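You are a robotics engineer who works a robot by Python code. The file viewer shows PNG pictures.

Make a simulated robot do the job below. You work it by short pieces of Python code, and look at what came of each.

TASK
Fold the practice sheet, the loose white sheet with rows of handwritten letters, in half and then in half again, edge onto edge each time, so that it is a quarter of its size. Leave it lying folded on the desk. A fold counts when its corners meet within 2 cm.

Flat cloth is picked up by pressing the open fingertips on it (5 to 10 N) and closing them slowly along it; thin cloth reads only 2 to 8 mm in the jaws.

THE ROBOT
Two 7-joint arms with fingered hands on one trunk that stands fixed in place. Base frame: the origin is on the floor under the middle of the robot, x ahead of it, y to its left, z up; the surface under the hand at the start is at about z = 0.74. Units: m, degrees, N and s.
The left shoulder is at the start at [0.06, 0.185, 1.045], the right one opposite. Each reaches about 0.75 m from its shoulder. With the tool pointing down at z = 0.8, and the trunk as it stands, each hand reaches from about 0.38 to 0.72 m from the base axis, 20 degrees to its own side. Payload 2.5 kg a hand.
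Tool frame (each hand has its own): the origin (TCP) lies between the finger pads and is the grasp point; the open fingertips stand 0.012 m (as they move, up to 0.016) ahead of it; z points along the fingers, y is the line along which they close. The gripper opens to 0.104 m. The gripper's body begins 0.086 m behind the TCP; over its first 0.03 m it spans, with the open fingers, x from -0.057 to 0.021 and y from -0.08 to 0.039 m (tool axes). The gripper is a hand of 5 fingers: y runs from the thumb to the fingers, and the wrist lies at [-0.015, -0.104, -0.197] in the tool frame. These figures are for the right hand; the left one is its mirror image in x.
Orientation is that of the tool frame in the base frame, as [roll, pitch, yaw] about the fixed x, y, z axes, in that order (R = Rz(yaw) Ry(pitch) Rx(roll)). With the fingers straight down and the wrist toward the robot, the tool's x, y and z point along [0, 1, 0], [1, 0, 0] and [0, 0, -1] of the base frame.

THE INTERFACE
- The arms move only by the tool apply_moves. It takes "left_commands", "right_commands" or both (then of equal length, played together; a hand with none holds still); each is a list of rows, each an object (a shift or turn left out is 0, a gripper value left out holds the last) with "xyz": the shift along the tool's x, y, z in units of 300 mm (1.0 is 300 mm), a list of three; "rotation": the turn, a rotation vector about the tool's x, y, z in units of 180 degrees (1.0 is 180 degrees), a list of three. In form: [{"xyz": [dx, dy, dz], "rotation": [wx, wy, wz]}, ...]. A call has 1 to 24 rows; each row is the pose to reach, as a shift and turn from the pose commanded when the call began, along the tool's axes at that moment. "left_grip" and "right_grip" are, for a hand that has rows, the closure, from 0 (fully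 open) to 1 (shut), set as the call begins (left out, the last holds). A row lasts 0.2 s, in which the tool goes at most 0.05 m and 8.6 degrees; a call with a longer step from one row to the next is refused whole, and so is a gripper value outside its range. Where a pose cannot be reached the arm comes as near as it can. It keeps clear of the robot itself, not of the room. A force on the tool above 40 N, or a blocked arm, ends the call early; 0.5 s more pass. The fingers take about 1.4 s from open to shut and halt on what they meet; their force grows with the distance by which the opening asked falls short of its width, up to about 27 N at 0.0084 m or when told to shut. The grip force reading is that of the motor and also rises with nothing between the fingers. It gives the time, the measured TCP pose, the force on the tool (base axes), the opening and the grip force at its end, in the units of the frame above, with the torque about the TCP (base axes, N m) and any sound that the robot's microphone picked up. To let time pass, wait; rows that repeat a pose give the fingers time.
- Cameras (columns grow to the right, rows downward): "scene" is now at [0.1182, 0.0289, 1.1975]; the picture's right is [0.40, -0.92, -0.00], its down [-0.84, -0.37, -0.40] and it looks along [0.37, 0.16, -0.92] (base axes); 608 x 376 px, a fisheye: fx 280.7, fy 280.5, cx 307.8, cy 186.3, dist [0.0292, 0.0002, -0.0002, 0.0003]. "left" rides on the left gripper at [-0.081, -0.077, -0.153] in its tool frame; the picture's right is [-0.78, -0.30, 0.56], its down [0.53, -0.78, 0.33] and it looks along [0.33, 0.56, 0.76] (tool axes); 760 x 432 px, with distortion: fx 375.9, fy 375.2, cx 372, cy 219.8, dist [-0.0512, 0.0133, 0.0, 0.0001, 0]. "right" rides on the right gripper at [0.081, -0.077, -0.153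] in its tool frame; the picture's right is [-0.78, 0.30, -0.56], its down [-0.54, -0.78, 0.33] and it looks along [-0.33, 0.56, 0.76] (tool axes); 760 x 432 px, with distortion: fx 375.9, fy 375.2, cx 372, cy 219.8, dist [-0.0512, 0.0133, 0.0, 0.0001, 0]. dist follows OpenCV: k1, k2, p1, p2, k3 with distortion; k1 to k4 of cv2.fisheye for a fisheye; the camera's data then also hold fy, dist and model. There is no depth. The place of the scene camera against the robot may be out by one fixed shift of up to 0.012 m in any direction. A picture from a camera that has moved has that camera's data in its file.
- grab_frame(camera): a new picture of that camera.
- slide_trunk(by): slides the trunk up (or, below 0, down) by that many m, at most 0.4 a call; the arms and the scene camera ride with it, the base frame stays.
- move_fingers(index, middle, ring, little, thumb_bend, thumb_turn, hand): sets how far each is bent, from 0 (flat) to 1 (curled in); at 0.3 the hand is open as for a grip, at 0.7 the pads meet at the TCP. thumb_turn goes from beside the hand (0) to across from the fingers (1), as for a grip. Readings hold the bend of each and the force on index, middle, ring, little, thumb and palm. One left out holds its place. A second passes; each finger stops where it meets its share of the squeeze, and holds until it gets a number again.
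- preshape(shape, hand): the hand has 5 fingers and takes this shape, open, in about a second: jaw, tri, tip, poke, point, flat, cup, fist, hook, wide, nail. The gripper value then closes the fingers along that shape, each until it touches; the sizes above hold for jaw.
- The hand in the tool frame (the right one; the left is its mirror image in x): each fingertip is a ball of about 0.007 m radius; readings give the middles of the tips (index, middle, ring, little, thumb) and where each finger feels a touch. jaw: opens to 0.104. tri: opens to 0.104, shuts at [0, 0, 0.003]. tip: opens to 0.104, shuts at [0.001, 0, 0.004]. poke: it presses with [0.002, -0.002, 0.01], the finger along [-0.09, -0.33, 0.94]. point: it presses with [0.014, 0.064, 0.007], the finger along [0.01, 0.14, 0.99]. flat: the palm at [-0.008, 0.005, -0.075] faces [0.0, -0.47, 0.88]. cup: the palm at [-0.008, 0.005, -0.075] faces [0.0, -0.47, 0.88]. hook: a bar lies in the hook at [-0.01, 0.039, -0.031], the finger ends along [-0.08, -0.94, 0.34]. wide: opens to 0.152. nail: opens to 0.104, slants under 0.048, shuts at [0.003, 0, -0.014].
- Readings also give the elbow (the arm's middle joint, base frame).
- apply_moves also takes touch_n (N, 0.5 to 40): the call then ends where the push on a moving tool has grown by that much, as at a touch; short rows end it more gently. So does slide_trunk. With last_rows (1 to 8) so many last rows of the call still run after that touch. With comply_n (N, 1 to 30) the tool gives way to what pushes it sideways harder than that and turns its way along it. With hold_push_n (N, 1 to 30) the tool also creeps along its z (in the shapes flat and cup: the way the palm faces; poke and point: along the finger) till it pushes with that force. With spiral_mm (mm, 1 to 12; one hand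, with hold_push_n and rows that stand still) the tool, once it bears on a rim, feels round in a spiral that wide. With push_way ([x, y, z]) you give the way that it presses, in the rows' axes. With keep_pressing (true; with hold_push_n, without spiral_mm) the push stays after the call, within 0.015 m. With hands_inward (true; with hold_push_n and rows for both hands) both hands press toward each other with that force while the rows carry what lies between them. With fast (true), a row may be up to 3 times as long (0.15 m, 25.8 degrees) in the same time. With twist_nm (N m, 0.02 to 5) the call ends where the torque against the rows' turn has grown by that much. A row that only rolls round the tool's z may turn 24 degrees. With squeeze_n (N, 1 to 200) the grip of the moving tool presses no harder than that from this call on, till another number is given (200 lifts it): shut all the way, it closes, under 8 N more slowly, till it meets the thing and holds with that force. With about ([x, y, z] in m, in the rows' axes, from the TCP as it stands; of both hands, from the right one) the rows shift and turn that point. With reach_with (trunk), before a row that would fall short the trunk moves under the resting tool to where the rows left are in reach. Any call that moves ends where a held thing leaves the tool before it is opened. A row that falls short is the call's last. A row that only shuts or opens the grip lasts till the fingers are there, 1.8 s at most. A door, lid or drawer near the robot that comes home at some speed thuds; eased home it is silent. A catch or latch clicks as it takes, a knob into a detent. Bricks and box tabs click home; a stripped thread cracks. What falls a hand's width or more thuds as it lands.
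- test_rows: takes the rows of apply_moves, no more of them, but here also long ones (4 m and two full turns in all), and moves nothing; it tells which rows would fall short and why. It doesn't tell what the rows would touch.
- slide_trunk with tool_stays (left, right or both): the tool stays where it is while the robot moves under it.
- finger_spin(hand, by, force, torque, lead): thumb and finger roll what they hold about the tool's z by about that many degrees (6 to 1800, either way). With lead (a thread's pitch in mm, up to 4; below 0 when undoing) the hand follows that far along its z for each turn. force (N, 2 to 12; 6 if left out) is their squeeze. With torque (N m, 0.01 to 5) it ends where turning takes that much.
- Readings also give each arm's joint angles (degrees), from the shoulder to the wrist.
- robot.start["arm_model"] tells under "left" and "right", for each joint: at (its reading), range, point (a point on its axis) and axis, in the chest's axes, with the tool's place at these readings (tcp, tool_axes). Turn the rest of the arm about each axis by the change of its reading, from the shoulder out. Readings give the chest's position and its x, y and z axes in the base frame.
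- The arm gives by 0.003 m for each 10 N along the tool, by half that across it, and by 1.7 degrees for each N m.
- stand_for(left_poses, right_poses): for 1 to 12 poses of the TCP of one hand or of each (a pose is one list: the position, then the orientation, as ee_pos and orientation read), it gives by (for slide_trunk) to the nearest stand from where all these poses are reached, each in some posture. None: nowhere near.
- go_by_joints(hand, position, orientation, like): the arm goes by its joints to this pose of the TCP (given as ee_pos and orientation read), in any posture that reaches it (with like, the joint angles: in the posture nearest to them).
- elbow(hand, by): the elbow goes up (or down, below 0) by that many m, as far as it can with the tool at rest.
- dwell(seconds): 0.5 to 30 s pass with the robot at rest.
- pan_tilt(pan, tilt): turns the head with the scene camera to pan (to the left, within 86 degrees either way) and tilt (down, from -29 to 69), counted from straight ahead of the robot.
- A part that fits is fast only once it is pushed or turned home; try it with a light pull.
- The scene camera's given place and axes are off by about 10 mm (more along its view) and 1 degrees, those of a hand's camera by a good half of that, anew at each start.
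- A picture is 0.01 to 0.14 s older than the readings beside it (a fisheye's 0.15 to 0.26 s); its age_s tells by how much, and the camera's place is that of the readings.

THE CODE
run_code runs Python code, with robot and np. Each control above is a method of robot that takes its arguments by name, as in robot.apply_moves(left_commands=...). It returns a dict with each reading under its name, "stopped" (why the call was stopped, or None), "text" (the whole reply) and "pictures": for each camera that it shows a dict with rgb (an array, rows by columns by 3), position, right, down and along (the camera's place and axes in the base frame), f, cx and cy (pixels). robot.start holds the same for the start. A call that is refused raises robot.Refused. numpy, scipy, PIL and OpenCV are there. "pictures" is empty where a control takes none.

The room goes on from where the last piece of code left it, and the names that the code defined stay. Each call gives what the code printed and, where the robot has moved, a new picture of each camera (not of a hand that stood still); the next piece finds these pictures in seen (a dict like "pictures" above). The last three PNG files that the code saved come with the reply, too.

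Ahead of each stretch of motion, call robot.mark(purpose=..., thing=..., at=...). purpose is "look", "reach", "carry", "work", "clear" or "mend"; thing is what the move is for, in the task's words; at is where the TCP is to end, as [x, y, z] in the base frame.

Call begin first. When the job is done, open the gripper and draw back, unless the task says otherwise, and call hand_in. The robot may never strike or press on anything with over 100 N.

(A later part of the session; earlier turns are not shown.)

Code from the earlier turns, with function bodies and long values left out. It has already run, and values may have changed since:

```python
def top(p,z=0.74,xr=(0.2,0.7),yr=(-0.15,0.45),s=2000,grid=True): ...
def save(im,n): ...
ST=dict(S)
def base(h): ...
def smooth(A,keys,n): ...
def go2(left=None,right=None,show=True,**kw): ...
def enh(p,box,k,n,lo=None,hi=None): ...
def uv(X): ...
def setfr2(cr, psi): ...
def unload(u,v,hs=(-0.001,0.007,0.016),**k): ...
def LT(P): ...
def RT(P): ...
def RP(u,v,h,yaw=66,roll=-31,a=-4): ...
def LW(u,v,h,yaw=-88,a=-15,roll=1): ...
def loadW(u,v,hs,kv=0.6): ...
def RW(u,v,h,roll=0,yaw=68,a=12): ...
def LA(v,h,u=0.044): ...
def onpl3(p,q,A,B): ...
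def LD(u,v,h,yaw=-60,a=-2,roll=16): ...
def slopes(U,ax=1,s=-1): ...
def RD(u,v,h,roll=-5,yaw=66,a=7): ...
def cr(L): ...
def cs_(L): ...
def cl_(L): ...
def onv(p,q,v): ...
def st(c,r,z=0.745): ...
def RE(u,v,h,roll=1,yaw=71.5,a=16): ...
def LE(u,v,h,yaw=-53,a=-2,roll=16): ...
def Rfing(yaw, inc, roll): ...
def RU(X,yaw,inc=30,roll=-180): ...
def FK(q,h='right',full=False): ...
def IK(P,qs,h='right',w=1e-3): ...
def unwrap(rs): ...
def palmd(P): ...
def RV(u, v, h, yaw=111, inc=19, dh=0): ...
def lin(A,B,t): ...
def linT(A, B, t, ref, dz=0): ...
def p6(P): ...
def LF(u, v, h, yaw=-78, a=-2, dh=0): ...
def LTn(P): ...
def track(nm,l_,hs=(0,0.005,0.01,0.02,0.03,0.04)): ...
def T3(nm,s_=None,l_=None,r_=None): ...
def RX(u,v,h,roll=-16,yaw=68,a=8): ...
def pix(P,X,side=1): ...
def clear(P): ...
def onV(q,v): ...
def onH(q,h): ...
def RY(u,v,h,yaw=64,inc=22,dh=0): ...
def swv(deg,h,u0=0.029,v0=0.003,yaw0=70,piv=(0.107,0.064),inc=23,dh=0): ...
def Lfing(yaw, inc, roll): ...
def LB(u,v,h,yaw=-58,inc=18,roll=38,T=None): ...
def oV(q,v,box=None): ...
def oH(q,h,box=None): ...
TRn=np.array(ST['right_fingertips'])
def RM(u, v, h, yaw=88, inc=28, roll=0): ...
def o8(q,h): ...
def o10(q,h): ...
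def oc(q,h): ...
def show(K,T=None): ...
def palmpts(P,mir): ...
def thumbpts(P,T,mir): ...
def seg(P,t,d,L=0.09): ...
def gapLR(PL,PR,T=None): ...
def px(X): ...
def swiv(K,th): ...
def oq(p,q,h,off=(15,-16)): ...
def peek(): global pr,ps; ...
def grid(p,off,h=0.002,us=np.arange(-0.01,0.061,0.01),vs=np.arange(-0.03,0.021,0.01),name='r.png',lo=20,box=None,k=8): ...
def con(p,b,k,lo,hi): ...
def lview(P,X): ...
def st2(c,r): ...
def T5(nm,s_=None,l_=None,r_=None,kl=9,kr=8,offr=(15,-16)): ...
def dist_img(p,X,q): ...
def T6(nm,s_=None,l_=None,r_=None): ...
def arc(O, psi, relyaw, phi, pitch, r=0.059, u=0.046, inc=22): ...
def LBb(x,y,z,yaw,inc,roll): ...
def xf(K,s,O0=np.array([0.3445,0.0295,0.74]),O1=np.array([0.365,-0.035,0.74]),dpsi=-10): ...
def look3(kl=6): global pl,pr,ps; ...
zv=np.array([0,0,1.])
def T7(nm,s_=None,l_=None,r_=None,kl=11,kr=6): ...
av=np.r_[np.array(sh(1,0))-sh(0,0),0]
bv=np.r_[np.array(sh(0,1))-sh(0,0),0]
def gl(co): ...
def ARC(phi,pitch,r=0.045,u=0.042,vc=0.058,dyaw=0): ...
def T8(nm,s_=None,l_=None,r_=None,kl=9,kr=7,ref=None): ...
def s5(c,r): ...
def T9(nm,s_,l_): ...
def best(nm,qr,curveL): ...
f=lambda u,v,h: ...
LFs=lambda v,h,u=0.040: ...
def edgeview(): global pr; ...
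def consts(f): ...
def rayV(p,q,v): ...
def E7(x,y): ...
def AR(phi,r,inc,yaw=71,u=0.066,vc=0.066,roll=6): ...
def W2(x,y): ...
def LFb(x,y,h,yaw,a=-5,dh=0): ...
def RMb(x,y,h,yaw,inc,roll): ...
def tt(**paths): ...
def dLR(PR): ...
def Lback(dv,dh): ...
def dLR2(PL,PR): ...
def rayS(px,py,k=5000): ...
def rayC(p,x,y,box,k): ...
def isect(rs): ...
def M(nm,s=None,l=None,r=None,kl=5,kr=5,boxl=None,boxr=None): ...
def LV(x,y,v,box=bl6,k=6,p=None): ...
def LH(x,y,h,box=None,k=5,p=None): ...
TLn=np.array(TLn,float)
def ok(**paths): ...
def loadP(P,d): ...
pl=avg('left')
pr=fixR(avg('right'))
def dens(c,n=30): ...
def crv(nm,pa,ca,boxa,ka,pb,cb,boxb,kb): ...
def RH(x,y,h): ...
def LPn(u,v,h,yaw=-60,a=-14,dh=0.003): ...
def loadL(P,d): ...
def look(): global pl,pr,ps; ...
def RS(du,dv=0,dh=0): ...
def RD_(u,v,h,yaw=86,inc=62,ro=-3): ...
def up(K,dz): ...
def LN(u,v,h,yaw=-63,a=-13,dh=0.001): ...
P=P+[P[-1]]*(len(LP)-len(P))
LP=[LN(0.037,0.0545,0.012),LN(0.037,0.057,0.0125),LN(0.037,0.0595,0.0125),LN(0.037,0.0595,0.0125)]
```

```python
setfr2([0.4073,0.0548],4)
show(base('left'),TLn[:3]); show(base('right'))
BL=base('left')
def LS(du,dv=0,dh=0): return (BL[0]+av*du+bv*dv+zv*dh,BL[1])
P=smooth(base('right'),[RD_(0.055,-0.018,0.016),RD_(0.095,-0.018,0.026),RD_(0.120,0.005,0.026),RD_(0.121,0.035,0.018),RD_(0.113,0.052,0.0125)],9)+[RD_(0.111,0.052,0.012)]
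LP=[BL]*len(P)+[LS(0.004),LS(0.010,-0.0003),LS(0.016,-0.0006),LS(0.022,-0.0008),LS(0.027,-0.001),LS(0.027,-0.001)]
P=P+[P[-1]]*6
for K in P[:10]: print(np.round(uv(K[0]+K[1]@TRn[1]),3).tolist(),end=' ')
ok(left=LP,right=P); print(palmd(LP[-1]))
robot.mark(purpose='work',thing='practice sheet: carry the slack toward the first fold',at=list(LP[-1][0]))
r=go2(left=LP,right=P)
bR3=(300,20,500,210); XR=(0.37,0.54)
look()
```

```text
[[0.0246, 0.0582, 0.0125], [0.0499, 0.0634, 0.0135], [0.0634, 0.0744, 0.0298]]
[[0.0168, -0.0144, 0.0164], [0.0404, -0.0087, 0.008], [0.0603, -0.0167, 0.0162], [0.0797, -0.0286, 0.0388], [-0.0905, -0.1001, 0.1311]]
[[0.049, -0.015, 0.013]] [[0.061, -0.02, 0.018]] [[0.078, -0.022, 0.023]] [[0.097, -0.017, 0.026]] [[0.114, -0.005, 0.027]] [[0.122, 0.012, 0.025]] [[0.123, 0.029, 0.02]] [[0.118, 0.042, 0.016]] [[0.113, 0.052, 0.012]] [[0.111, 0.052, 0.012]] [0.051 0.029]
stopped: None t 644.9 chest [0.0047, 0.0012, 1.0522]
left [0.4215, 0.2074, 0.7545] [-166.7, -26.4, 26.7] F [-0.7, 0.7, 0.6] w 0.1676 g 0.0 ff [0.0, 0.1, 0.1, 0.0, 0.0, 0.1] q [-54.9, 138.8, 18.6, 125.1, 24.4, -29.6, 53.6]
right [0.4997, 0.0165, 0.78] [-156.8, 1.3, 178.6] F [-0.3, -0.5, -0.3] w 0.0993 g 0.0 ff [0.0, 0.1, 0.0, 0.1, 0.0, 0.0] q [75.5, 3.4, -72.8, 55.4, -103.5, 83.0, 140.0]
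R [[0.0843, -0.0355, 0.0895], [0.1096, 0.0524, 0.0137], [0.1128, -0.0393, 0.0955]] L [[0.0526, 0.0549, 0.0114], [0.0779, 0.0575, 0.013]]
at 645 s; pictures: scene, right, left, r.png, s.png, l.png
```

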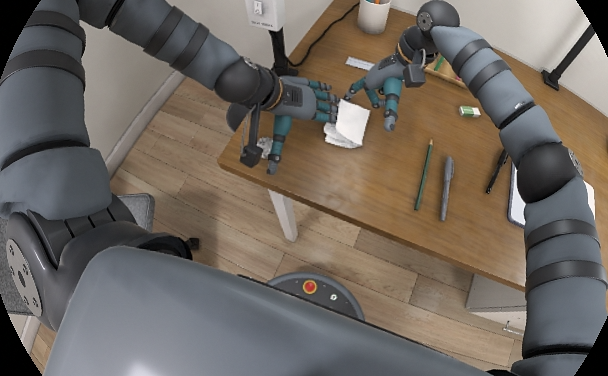

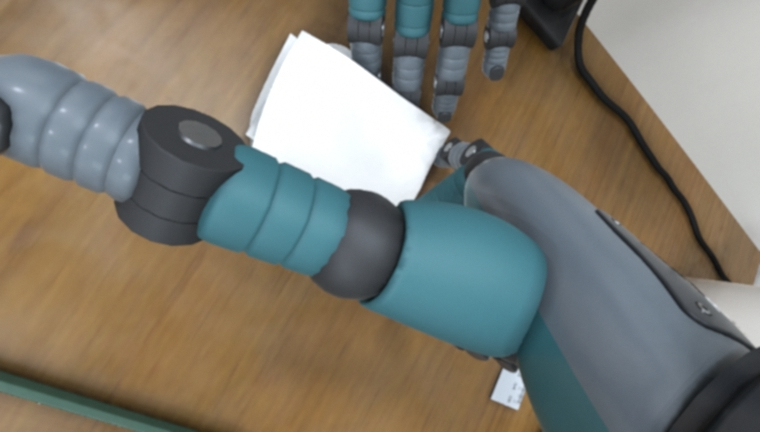

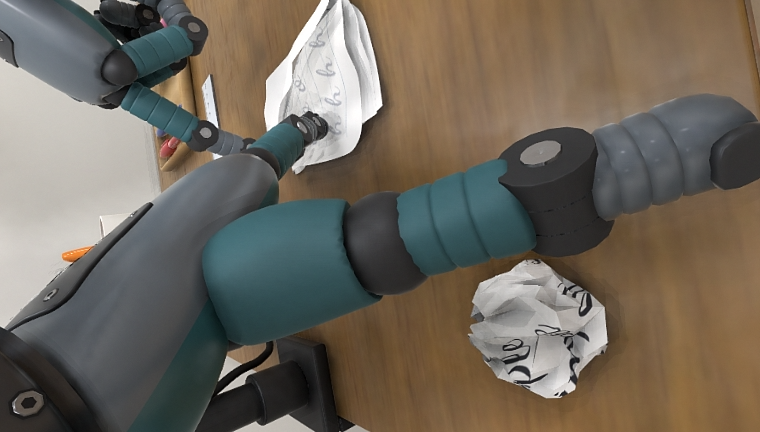

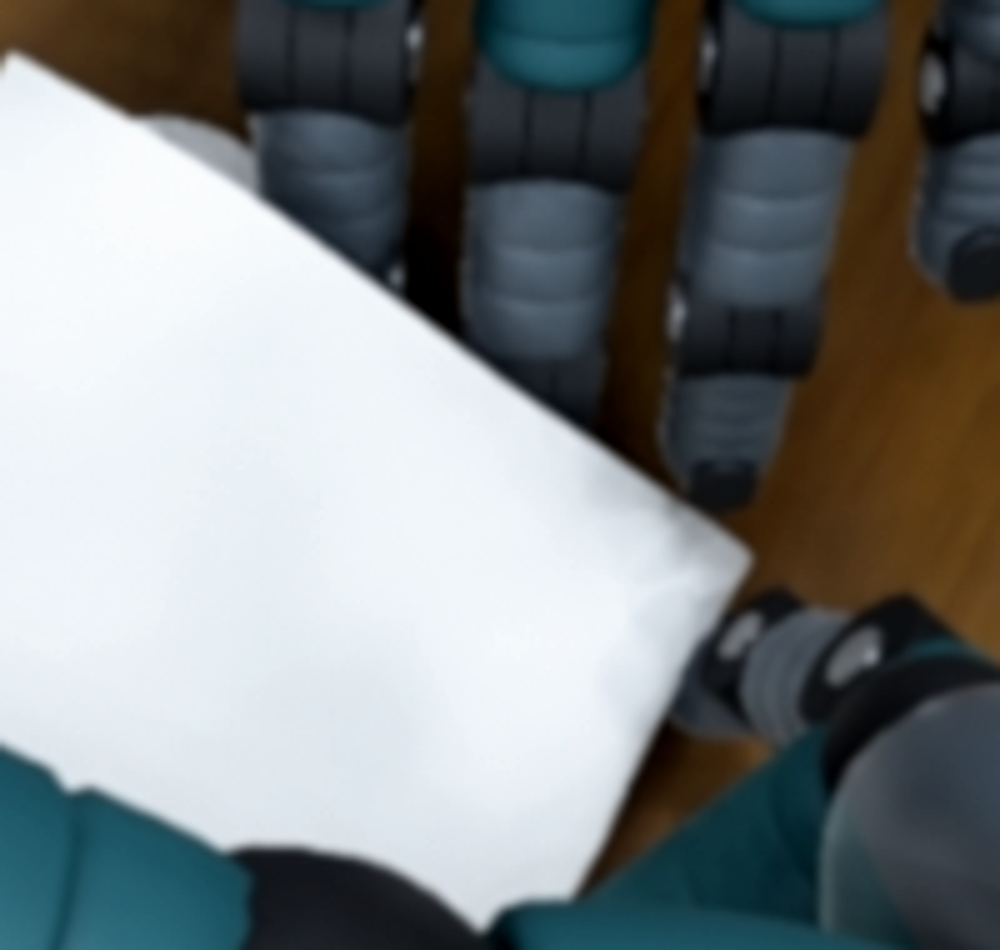

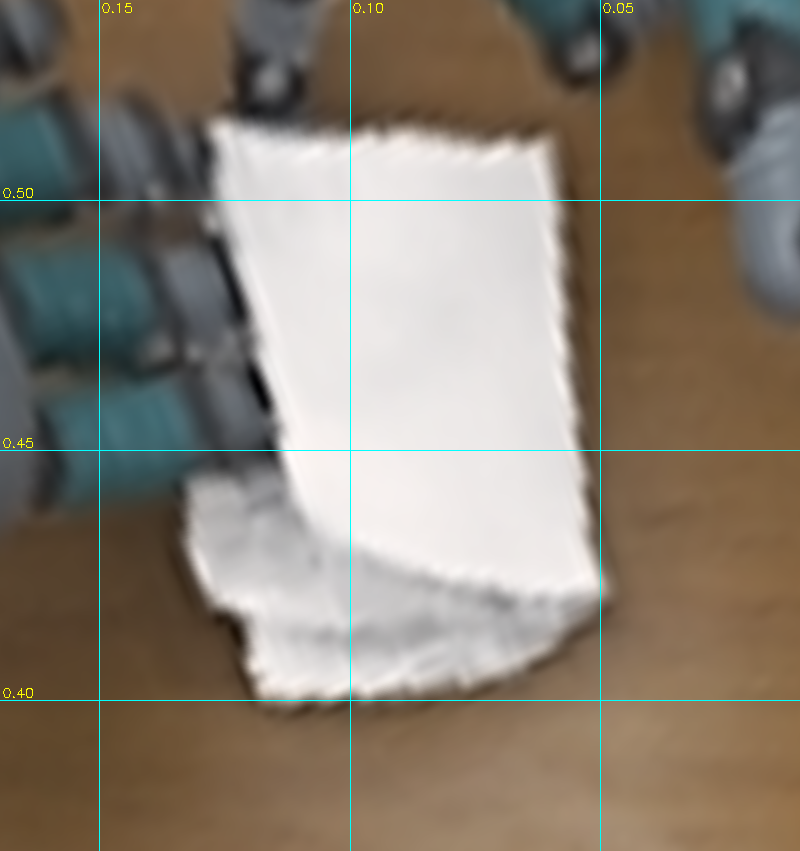

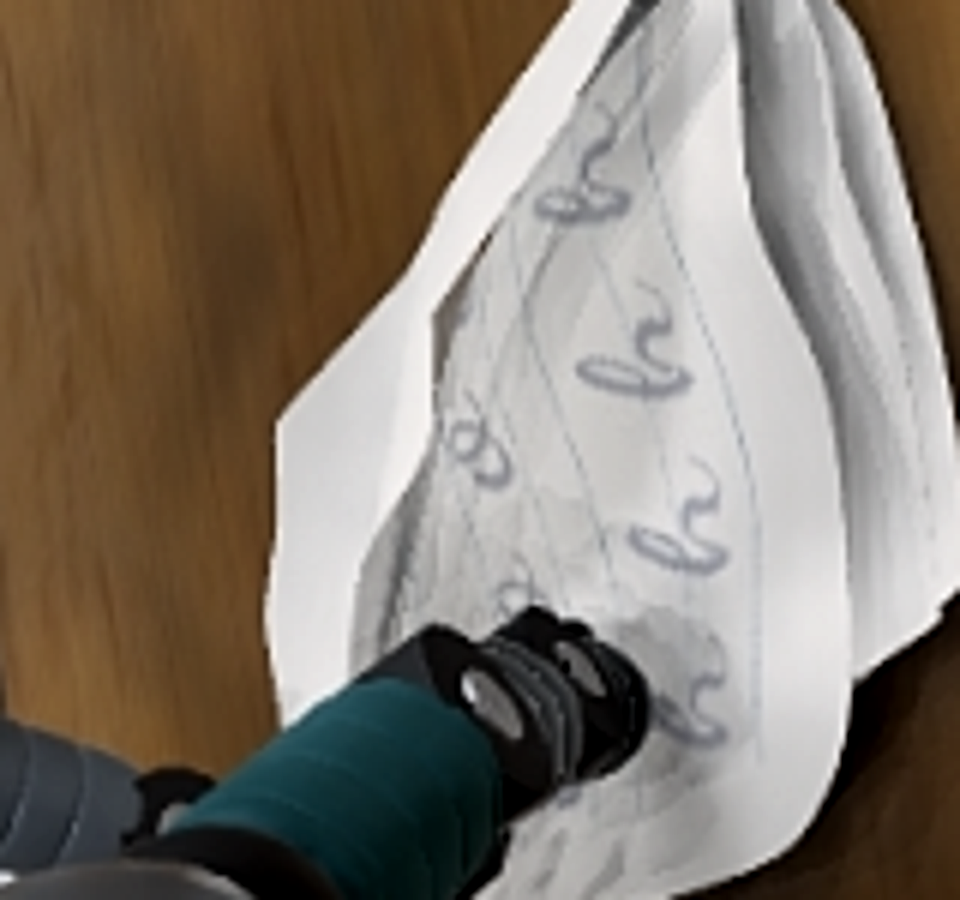

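```python
LP=[LS(0.031,-0.0005,-0.0003),LS(0.035,0,-0.0007),LS(0.0385,0.0005,-0.0015),LS(0.0385,0.001,-0.0035),LS(0.0385,0.001,-0.0045),LS(0.0385,0.001,-0.0045)]
P=[RD_(0.111,0.051,0.011)]*len(LP)
ok(left=LP,right=P); show(LP[-1],TLn)
r=go2(left=LP,right=P)
bR3=(280,10,490,200); bl=(230,0,400,185)
look()
```

```text
[[0.0629, 0.0545, 0.008], [0.0882, 0.0597, 0.009], [0.1017, 0.0707, 0.0253], [0.1051, 0.0924, 0.0508], [-0.1019, 0.1223, 0.0469]]
stopped: None t 646.1 chest [0.0045, 0.0012, 1.0524]
left [0.4337, 0.21, 0.7505] [-167.0, -26.4, 26.8] F [0.1, 0.2, 0.1] w 0.1674 g 0.0 ff [0.0, 0.0, 0.0, 0.0, 0.0, 0.1] q [-57.3, 137.6, 21.1, 122.0, 27.3, -28.6, 49.1]
right [0.4996, 0.0159, 0.7788] [-156.8, 1.3, 178.6] F [0.5, 0.5, 0.1] w 0.0993 g 0.0 ff [0.1, 0.1, 0.0, 0.0, 0.0, 0.0] q [75.4, 3.6, -72.9, 55.6, -103.6, 82.9, 139.9]
R [[0.0842, -0.0361, 0.0883], [0.1095, 0.0518, 0.0125], [0.1126, -0.0398, 0.0943]] L [[0.0651, 0.0577, 0.0082], [0.0902, 0.0592, 0.0095]]
at 646 s; pictures: scene, left, r.png, s.png, l.png
```

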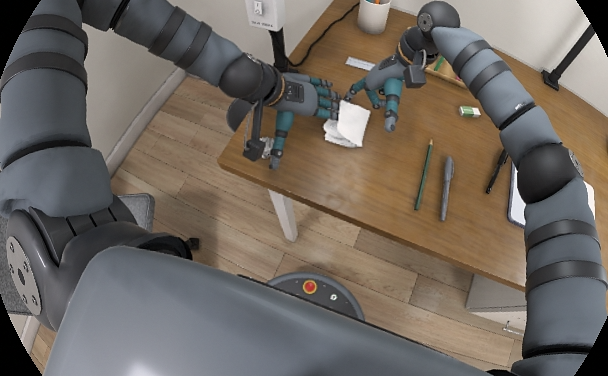

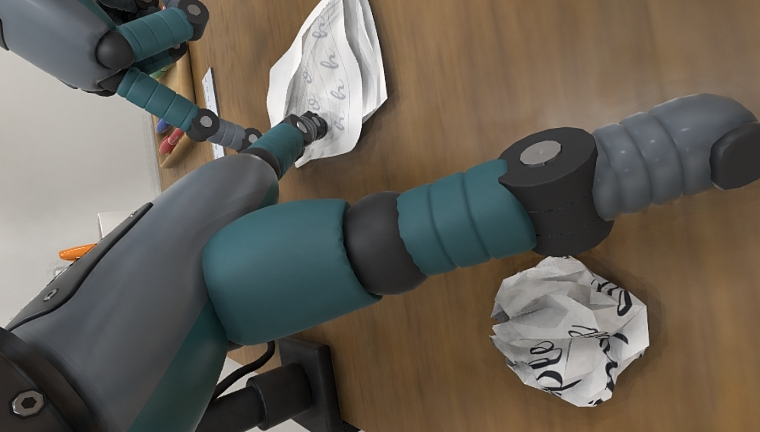

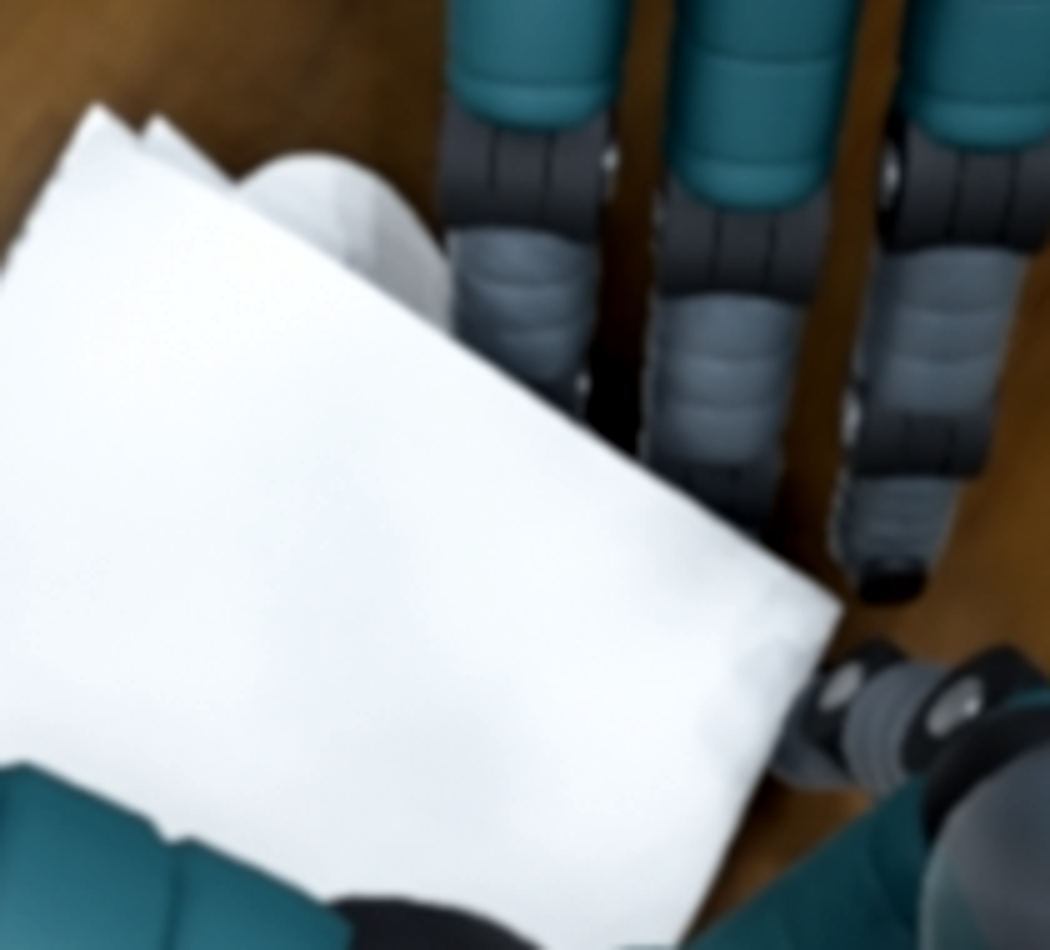

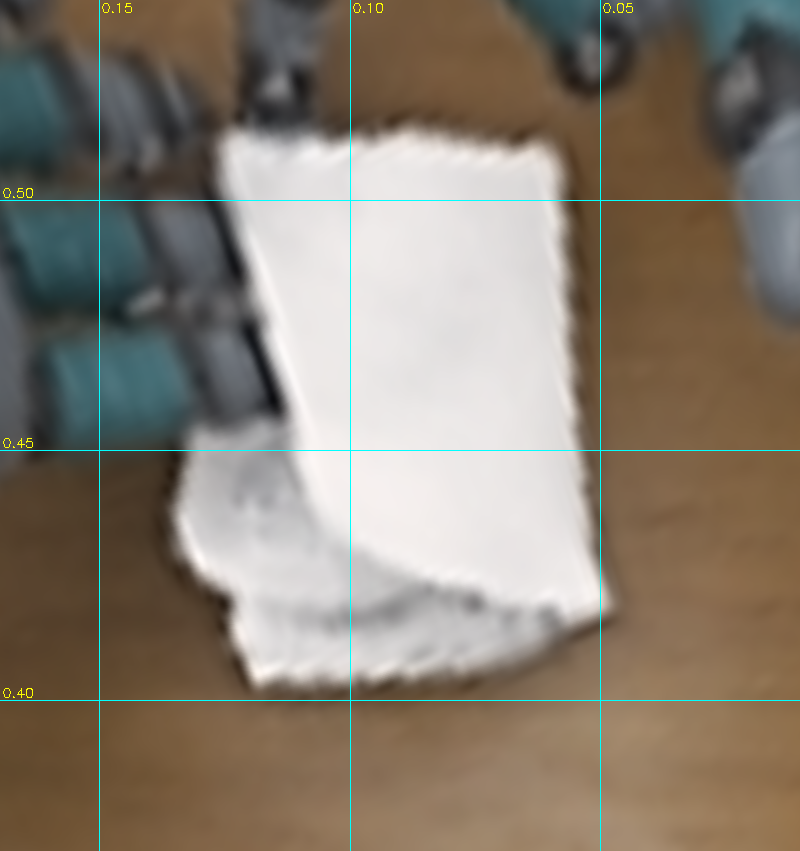

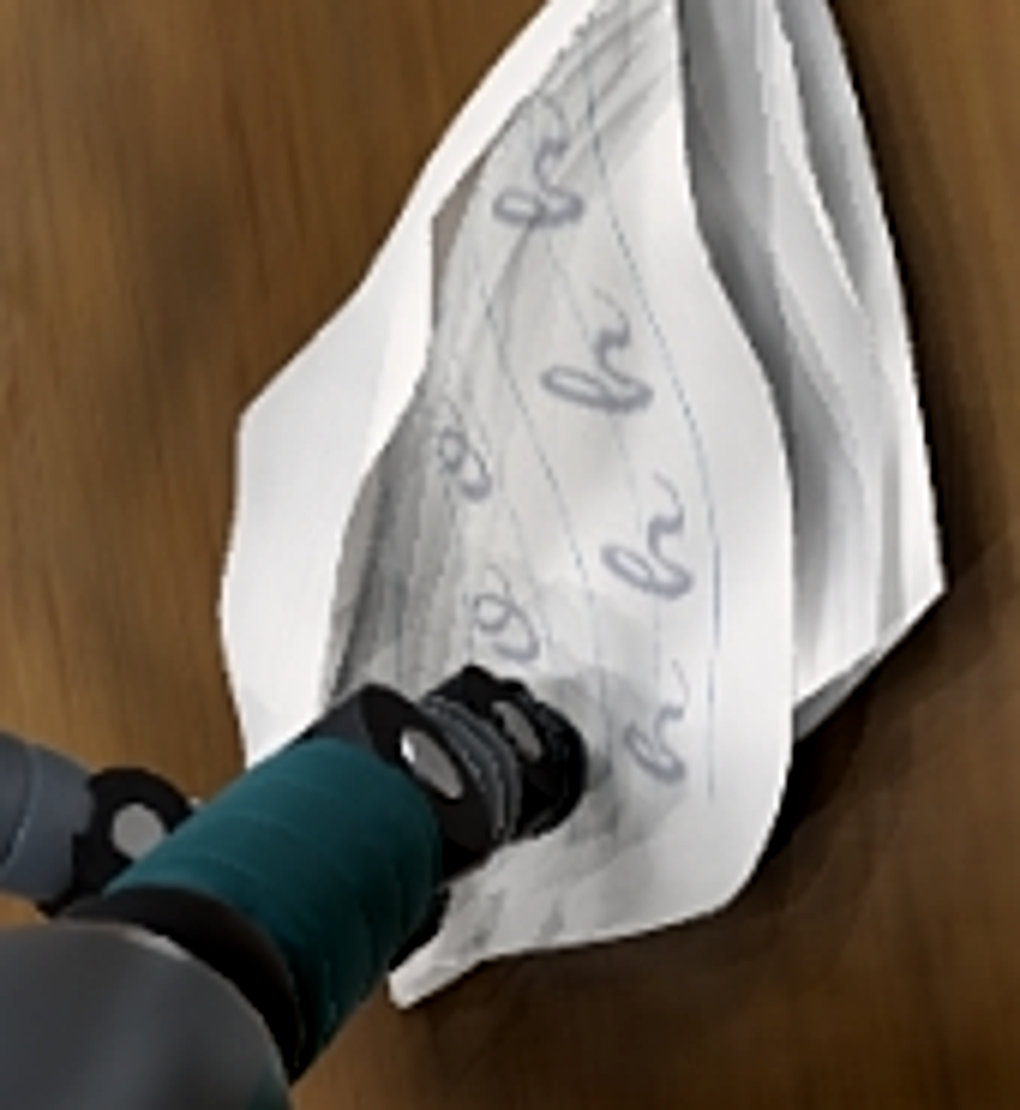

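```python
def M6(nm,**k): return M(nm,kl=6,kr=5,**k)
CLc=M6('CL',s=(222,135),r=(842,603)); LLc=M6('LL',l=(433,215),r=(97,103)); M6('LL',l=(433,215),s=(322,535)); M6('LR',l=(945,590),s=(253,685)); M6('UR',l=(880,640),r=(157,117)); M6('UL',l=(755,880),r=(320,152)); M6('vertex',s=(556,148),l=(240,420))
crv('LLedge',pl,[(433,215),(428,370),(385,450),(345,520),(325,700)],bl,6,pr,[(97,103),(842,603)],bR3,5)
```

```text
CL [0.1004, 0.0626, 0.0205] [0.0029, 0.0029]
LL [0.0016, 0.0452, 0.0459] [0.0002, 0.0002]
LL [0.0019, 0.0444, 0.0452] [0.0005, 0.0005]
LR [0.0019, 0.0655, 0.0051] [0.0016, 0.0016]
UR [0.0073, 0.0689, 0.0099] [0.0003, 0.0003]
UL [0.0257, 0.0796, 0.0096] [0.0018, 0.0018]
vertex [0.1031, -0.0021, 0.0076] [0.002, 0.002]
LLedge [[0.0016, 0.0452, 0.0459, 0.0002], [0.0136, 0.0487, 0.0409, 0.0001], [0.0222, 0.0498, 0.04, 0.0002], [0.0321, 0.0506, 0.039, 0.0002], [0.0526, 0.0558, 0.0321, 0.0002]]
at 646 s; pictures: none, as the robot has not moved
```

```python
PA=base('left')
LPa=[loadL(PA,0.002),loadL(PA,0.004),loadL(PA,0.0055)]
show(LPa[-1],TLn[:2])
P=[RD_(0.115,0.050,0.015)]+smooth(RD_(0.115,0.050,0.015),[RD_(0.114,0.044,0.036),RD_(0.085,0.036,0.052),RD_(0.040,0.033,0.056),RD_(0.018,0.033,0.052)],8)
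P+=[RD_(0.016,0.035,0.043),RD_(0.0165,0.040,0.033),RD_(0.0175,0.0445,0.023),RD_(0.0185,0.048,0.014),RD_(0.019,0.0495,0.009),RD_(0.019,0.0495,0.009)]
LP=LPa+[LPa[-1]]*(len(P)-3)
P=[base('right')]*2+P; LP=LP+[LP[-1]]*2
ok(left=LP,right=P); print(palmd(LP[-1]))
robot.mark(purpose='work',thing='practice sheet: bring the top layer down, shifted toward the first fold',at=list(P[-1][0]))
r=go2(left=LP,right=P)
bR3=(340,50,540,240)
look()
```

```text
[[0.0631, 0.0577, 0.0036], [0.0884, 0.0629, 0.0046]]
[0.046 0.018]
stopped: None t 649.8 chest [0.0038, 0.0009, 1.0523]
left [0.4324, 0.2108, 0.746] [-167.6, -26.2, 27.0] F [-1.5, -0.8, 3.8] w 0.1682 g 0.0 ff [0.1, 0.1, 0.1, 0.0, 0.0, 0.1] q [-58.1, 136.3, 21.2, 121.4, 26.0, -27.9, 48.9]
right [0.4086, 0.0075, 0.7764] [-156.8, 1.3, 178.6] F [0.6, -0.4, 0.1] w 0.0993 g 0.1 ff [0.0, 0.1, 0.0, 0.0, 0.0, 0.0] q [69.8, 16.5, -74.6, 90.8, -106.6, 85.6, 161.4]
R [[-0.0072, -0.0381, 0.0859], [0.0181, 0.0498, 0.0101], [0.0213, -0.0419, 0.0919]] L [[0.0649, 0.0553, 0.0051], [0.0888, 0.0594, 0.0078]]
at 650 s; pictures: scene, right, left, r.png, s.png, l.png
```

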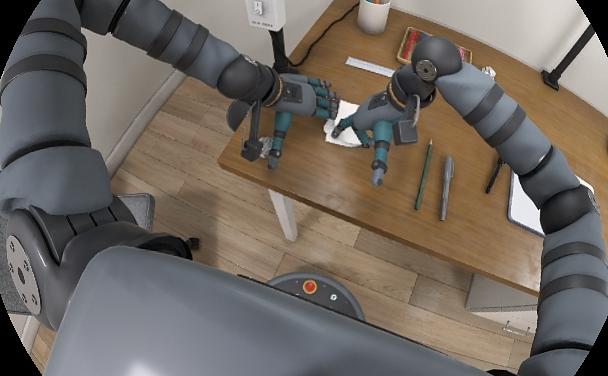

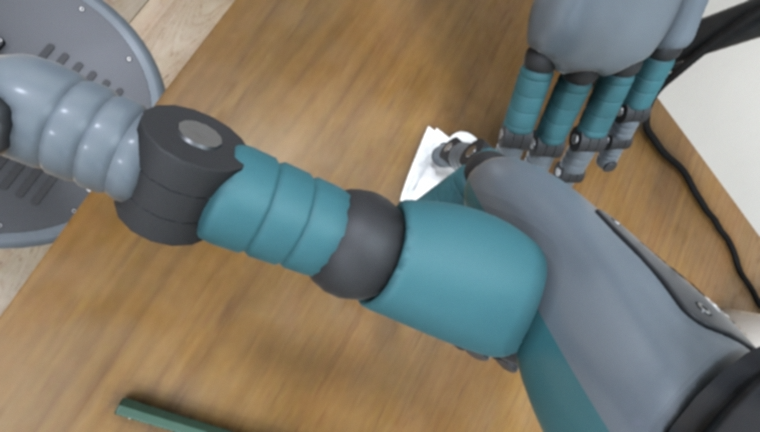

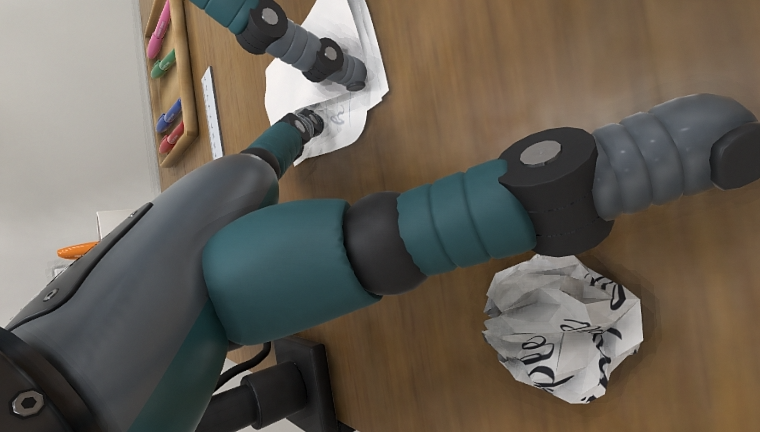

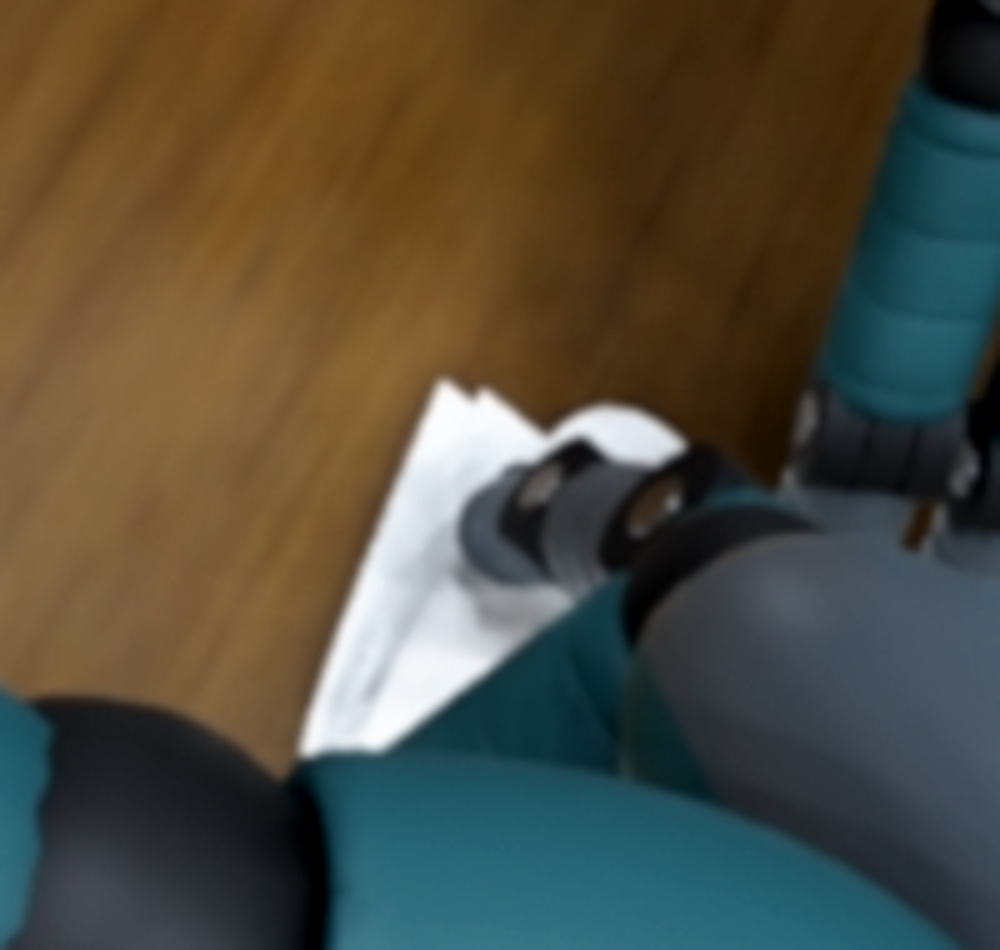

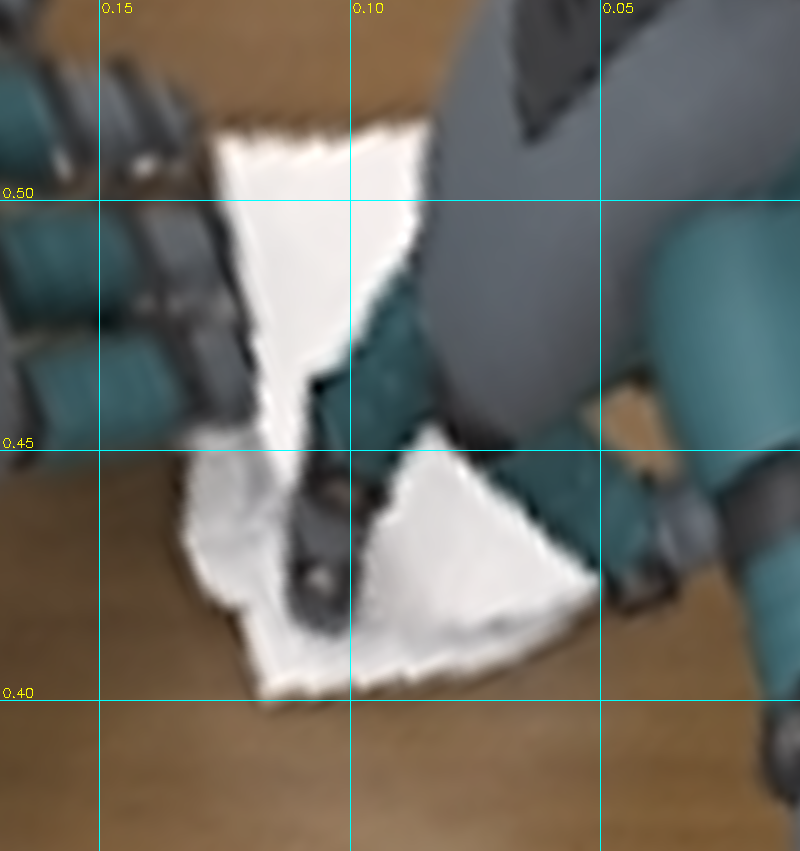

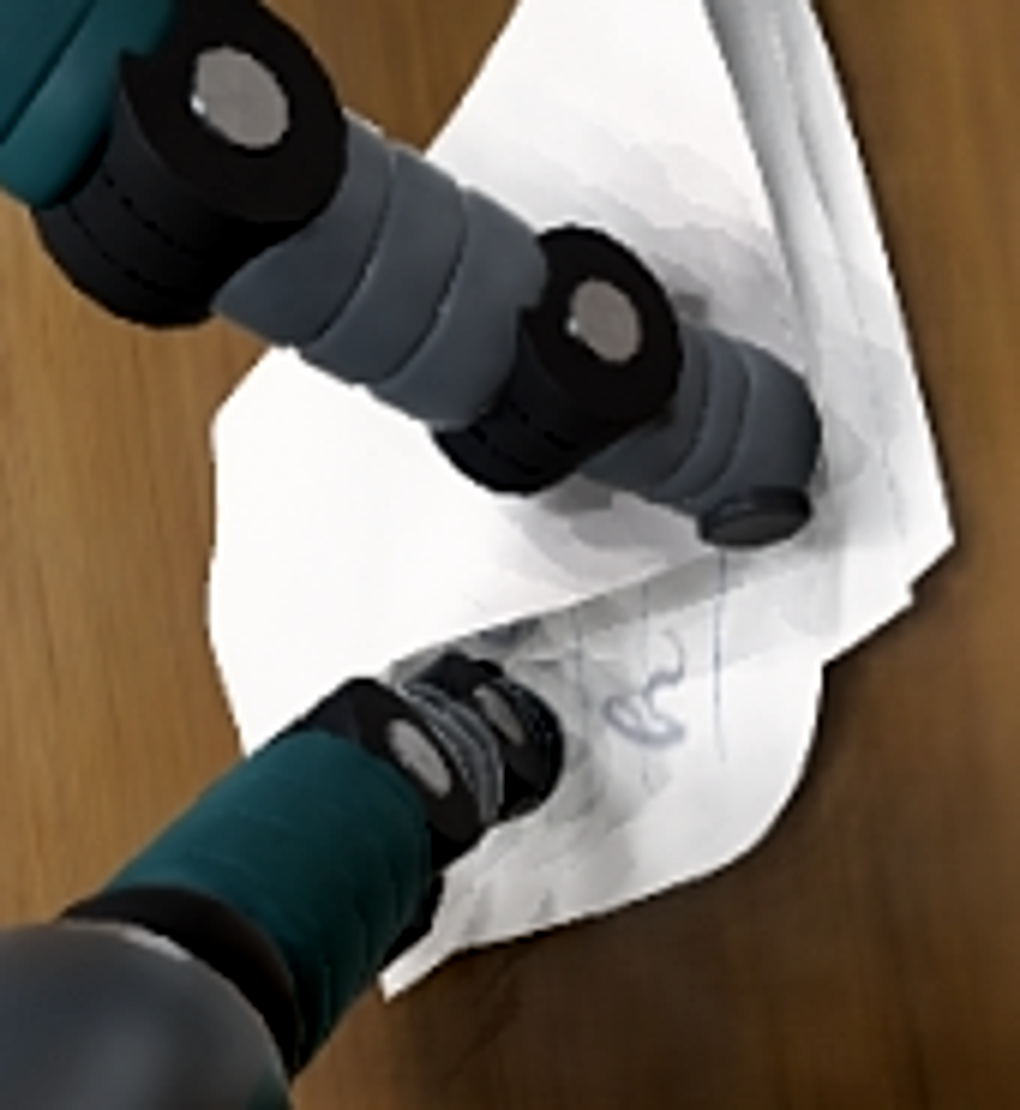

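```python
look()
```

```text
R [[-0.0072, -0.0381, 0.0859], [0.0181, 0.0498, 0.0101], [0.0213, -0.0419, 0.0919]] L [[0.0649, 0.0553, 0.0051], [0.0888, 0.0594, 0.0078]]
at 650 s; pictures: r.png, s.png, l.png
```

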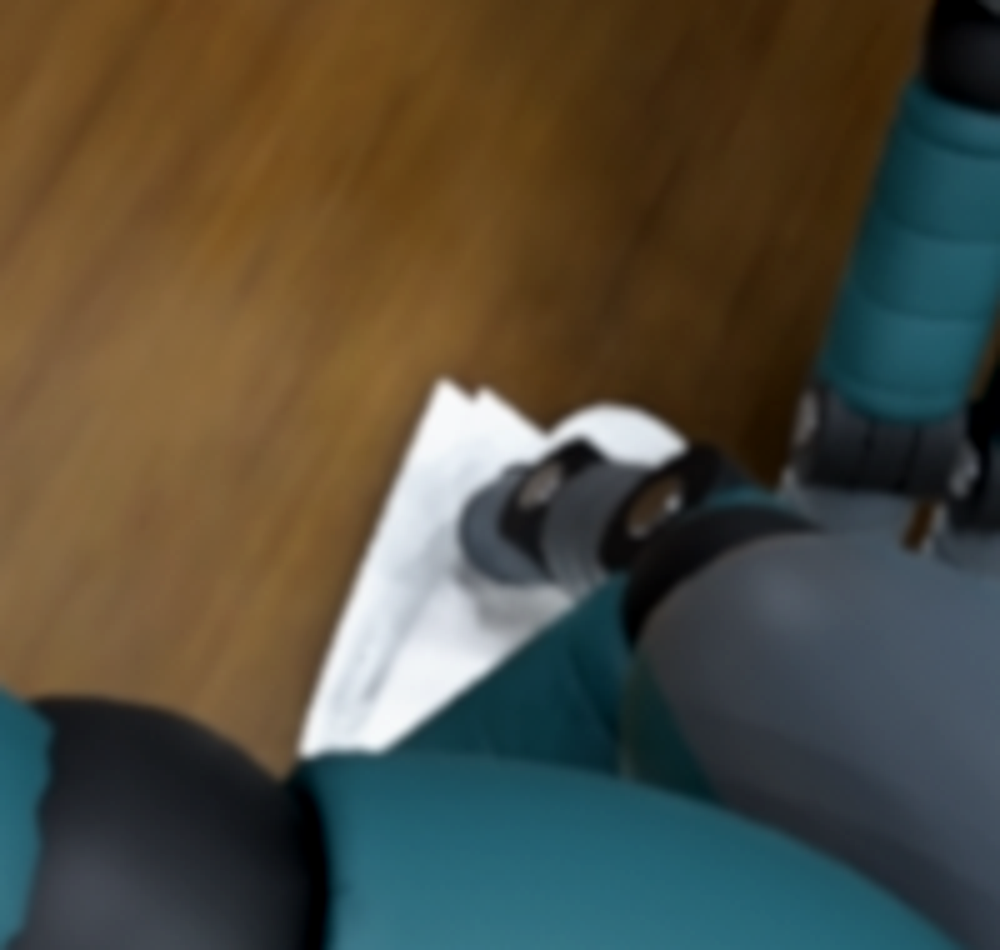

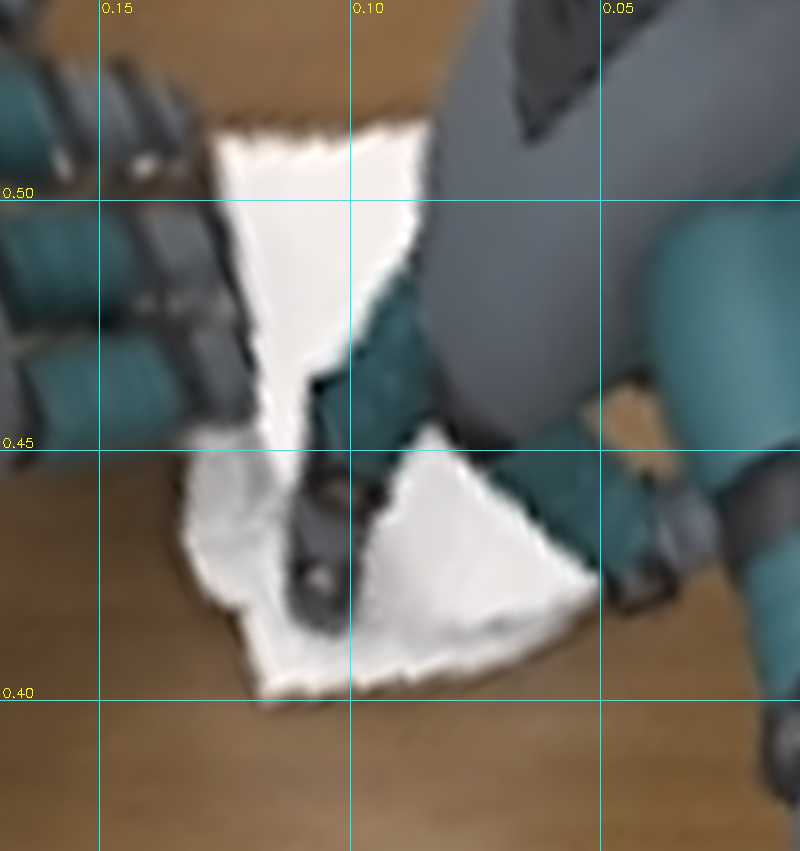

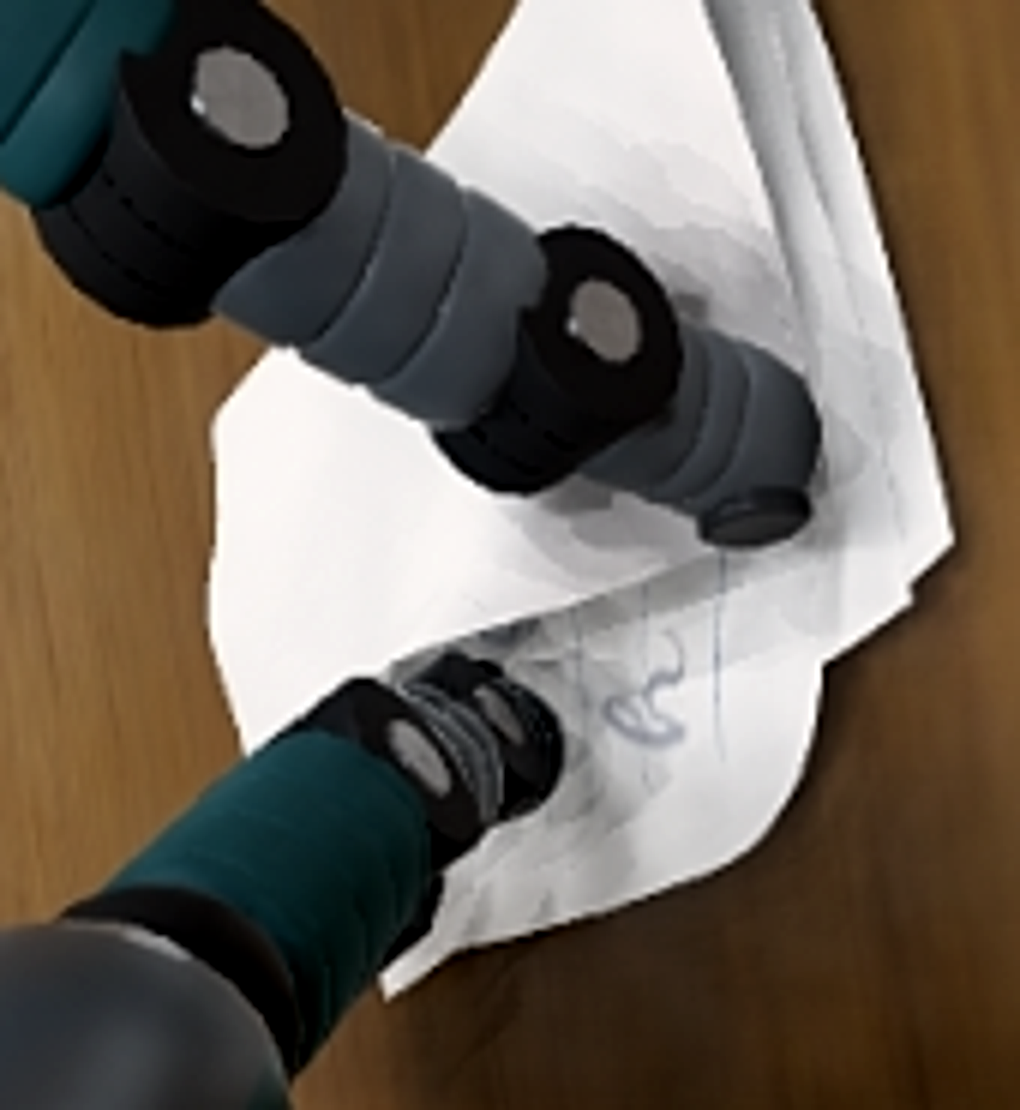

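```python
for h in (0.003,0.006):
    print(h,'corner?',LH(822,520,h,k=6),'near edge',LH(790,270,h,k=6),LH(760,140,h+0.004,k=6),'open',LH(720,555,h,k=6),LH(600,595,h+0.004,k=6))
print('LR',LH(952,542,0.001,k=6),'UR',LH(910,605,0.004,k=6),'UL',LH(790,815,0.006,k=6),LH(790,815,0.003,k=6))
M6('LR',l=(952,542),r=(445,378))
M6('UR',l=(910,605),r=(483,387))
M6('ULr',l=(790,815),r=(600,405))
enh(pl,(330,55,400,125),14,'l2.png',120,255)
print(ST['left_wrist_force'],ST['right_wrist_force'],ST['left_finger forces'],ST['right_finger forces'])
```

```text
0.003 corner? [0.0168, 0.0548, 0.003] near edge [0.0147, 0.034, 0.003] [0.0107, 0.0259, 0.007] open [0.0307, 0.0512, 0.003] [0.0437, 0.0493, 0.007]
0.006 corner? [0.0134, 0.0569, 0.006] near edge [0.0114, 0.0366, 0.006] [0.0074, 0.0288, 0.01] open [0.0269, 0.0534, 0.006] [0.0394, 0.0516, 0.01]
LR [0.0047, 0.0624, 0.001] UR [0.0076, 0.0666, 0.004] UL [0.0244, 0.0774, 0.006] [0.028, 0.0758, 0.003]
LR [0.0014, 0.0648, 0.0049] [0.0004, 0.0004]
UR [0.007, 0.0671, 0.0048] [0.0002, 0.0002]
ULr [0.0251, 0.0764, 0.0043] [0.0009, 0.0009]
[-1.5, -0.8, 3.8] [0.6, -0.4, 0.1] [0.1, 0.1, 0.1, 0.0, 0.0, 0.1] [0.0, 0.1, 0.0, 0.0, 0.0, 0.0]
at 650 s; pictures: l2.png
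```

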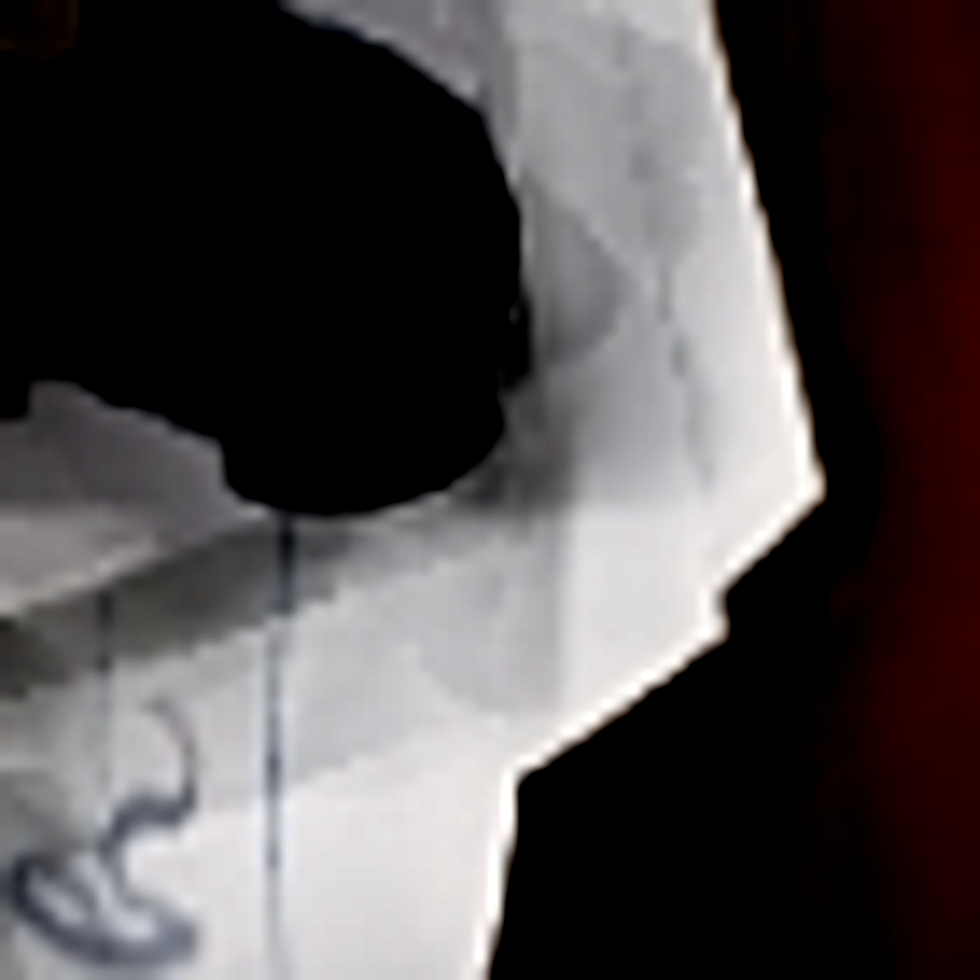

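```python
K1=RD_(0.0195,0.0495,0.0065);K2=RD_(0.020,0.0505,0.0052);K3=RD_(0.0215,0.060,0.0052)
PR=[K1,K2,K2]+[RD_(0.020+0.0015*s,0.0505+0.0095*s,0.0052) for s in (0.2,0.4,0.6,0.8,1,1)]
PL=[LPa[-1]]*len(PR)
print(dLR2(LPa[-1],K3),dLR2(LPa[-1],RD_(0.024,0.069,0.005)))
ok(left=PL,right=PR)
robot.mark(purpose='work',thing='practice sheet: slide the top corner onto the others',at=K3[0].tolist())
r=go2(left=PL,right=PR)
look()
```

```text
[0.0522 0.0329 0.0197] [0.0459 0.0283 0.0117]
stopped: None t 651.8 chest [0.0034, 0.001, 1.0536]
left [0.4328, 0.2113, 0.746] [-167.6, -26.4, 27.1] F [0.0, 0.6, 3.7] w 0.1686 g 0.0 ff [0.1, 0.1, 0.1, 0.0, 0.1, 0.0] q [-58.2, 136.3, 21.2, 121.4, 26.0, -28.0, 49.0]
right [0.4097, 0.0179, 0.7729] [-157.0, 1.4, 178.5] F [-0.6, -0.7, 1.8] w 0.0993 g 0.1 ff [0.1, 0.0, 0.0, 0.0, 0.0, 0.1] q [69.8, 14.4, -74.9, 88.5, -107.1, 84.9, 161.2]
R [[-0.0055, -0.028, 0.0824], [0.0195, 0.0589, 0.0067], [0.023, -0.0318, 0.0885]] L [[0.0661, 0.0571, 0.0062], [0.0894, 0.0599, 0.0078]]
at 652 s; pictures: scene, right, r.png, s.png, l.png
```

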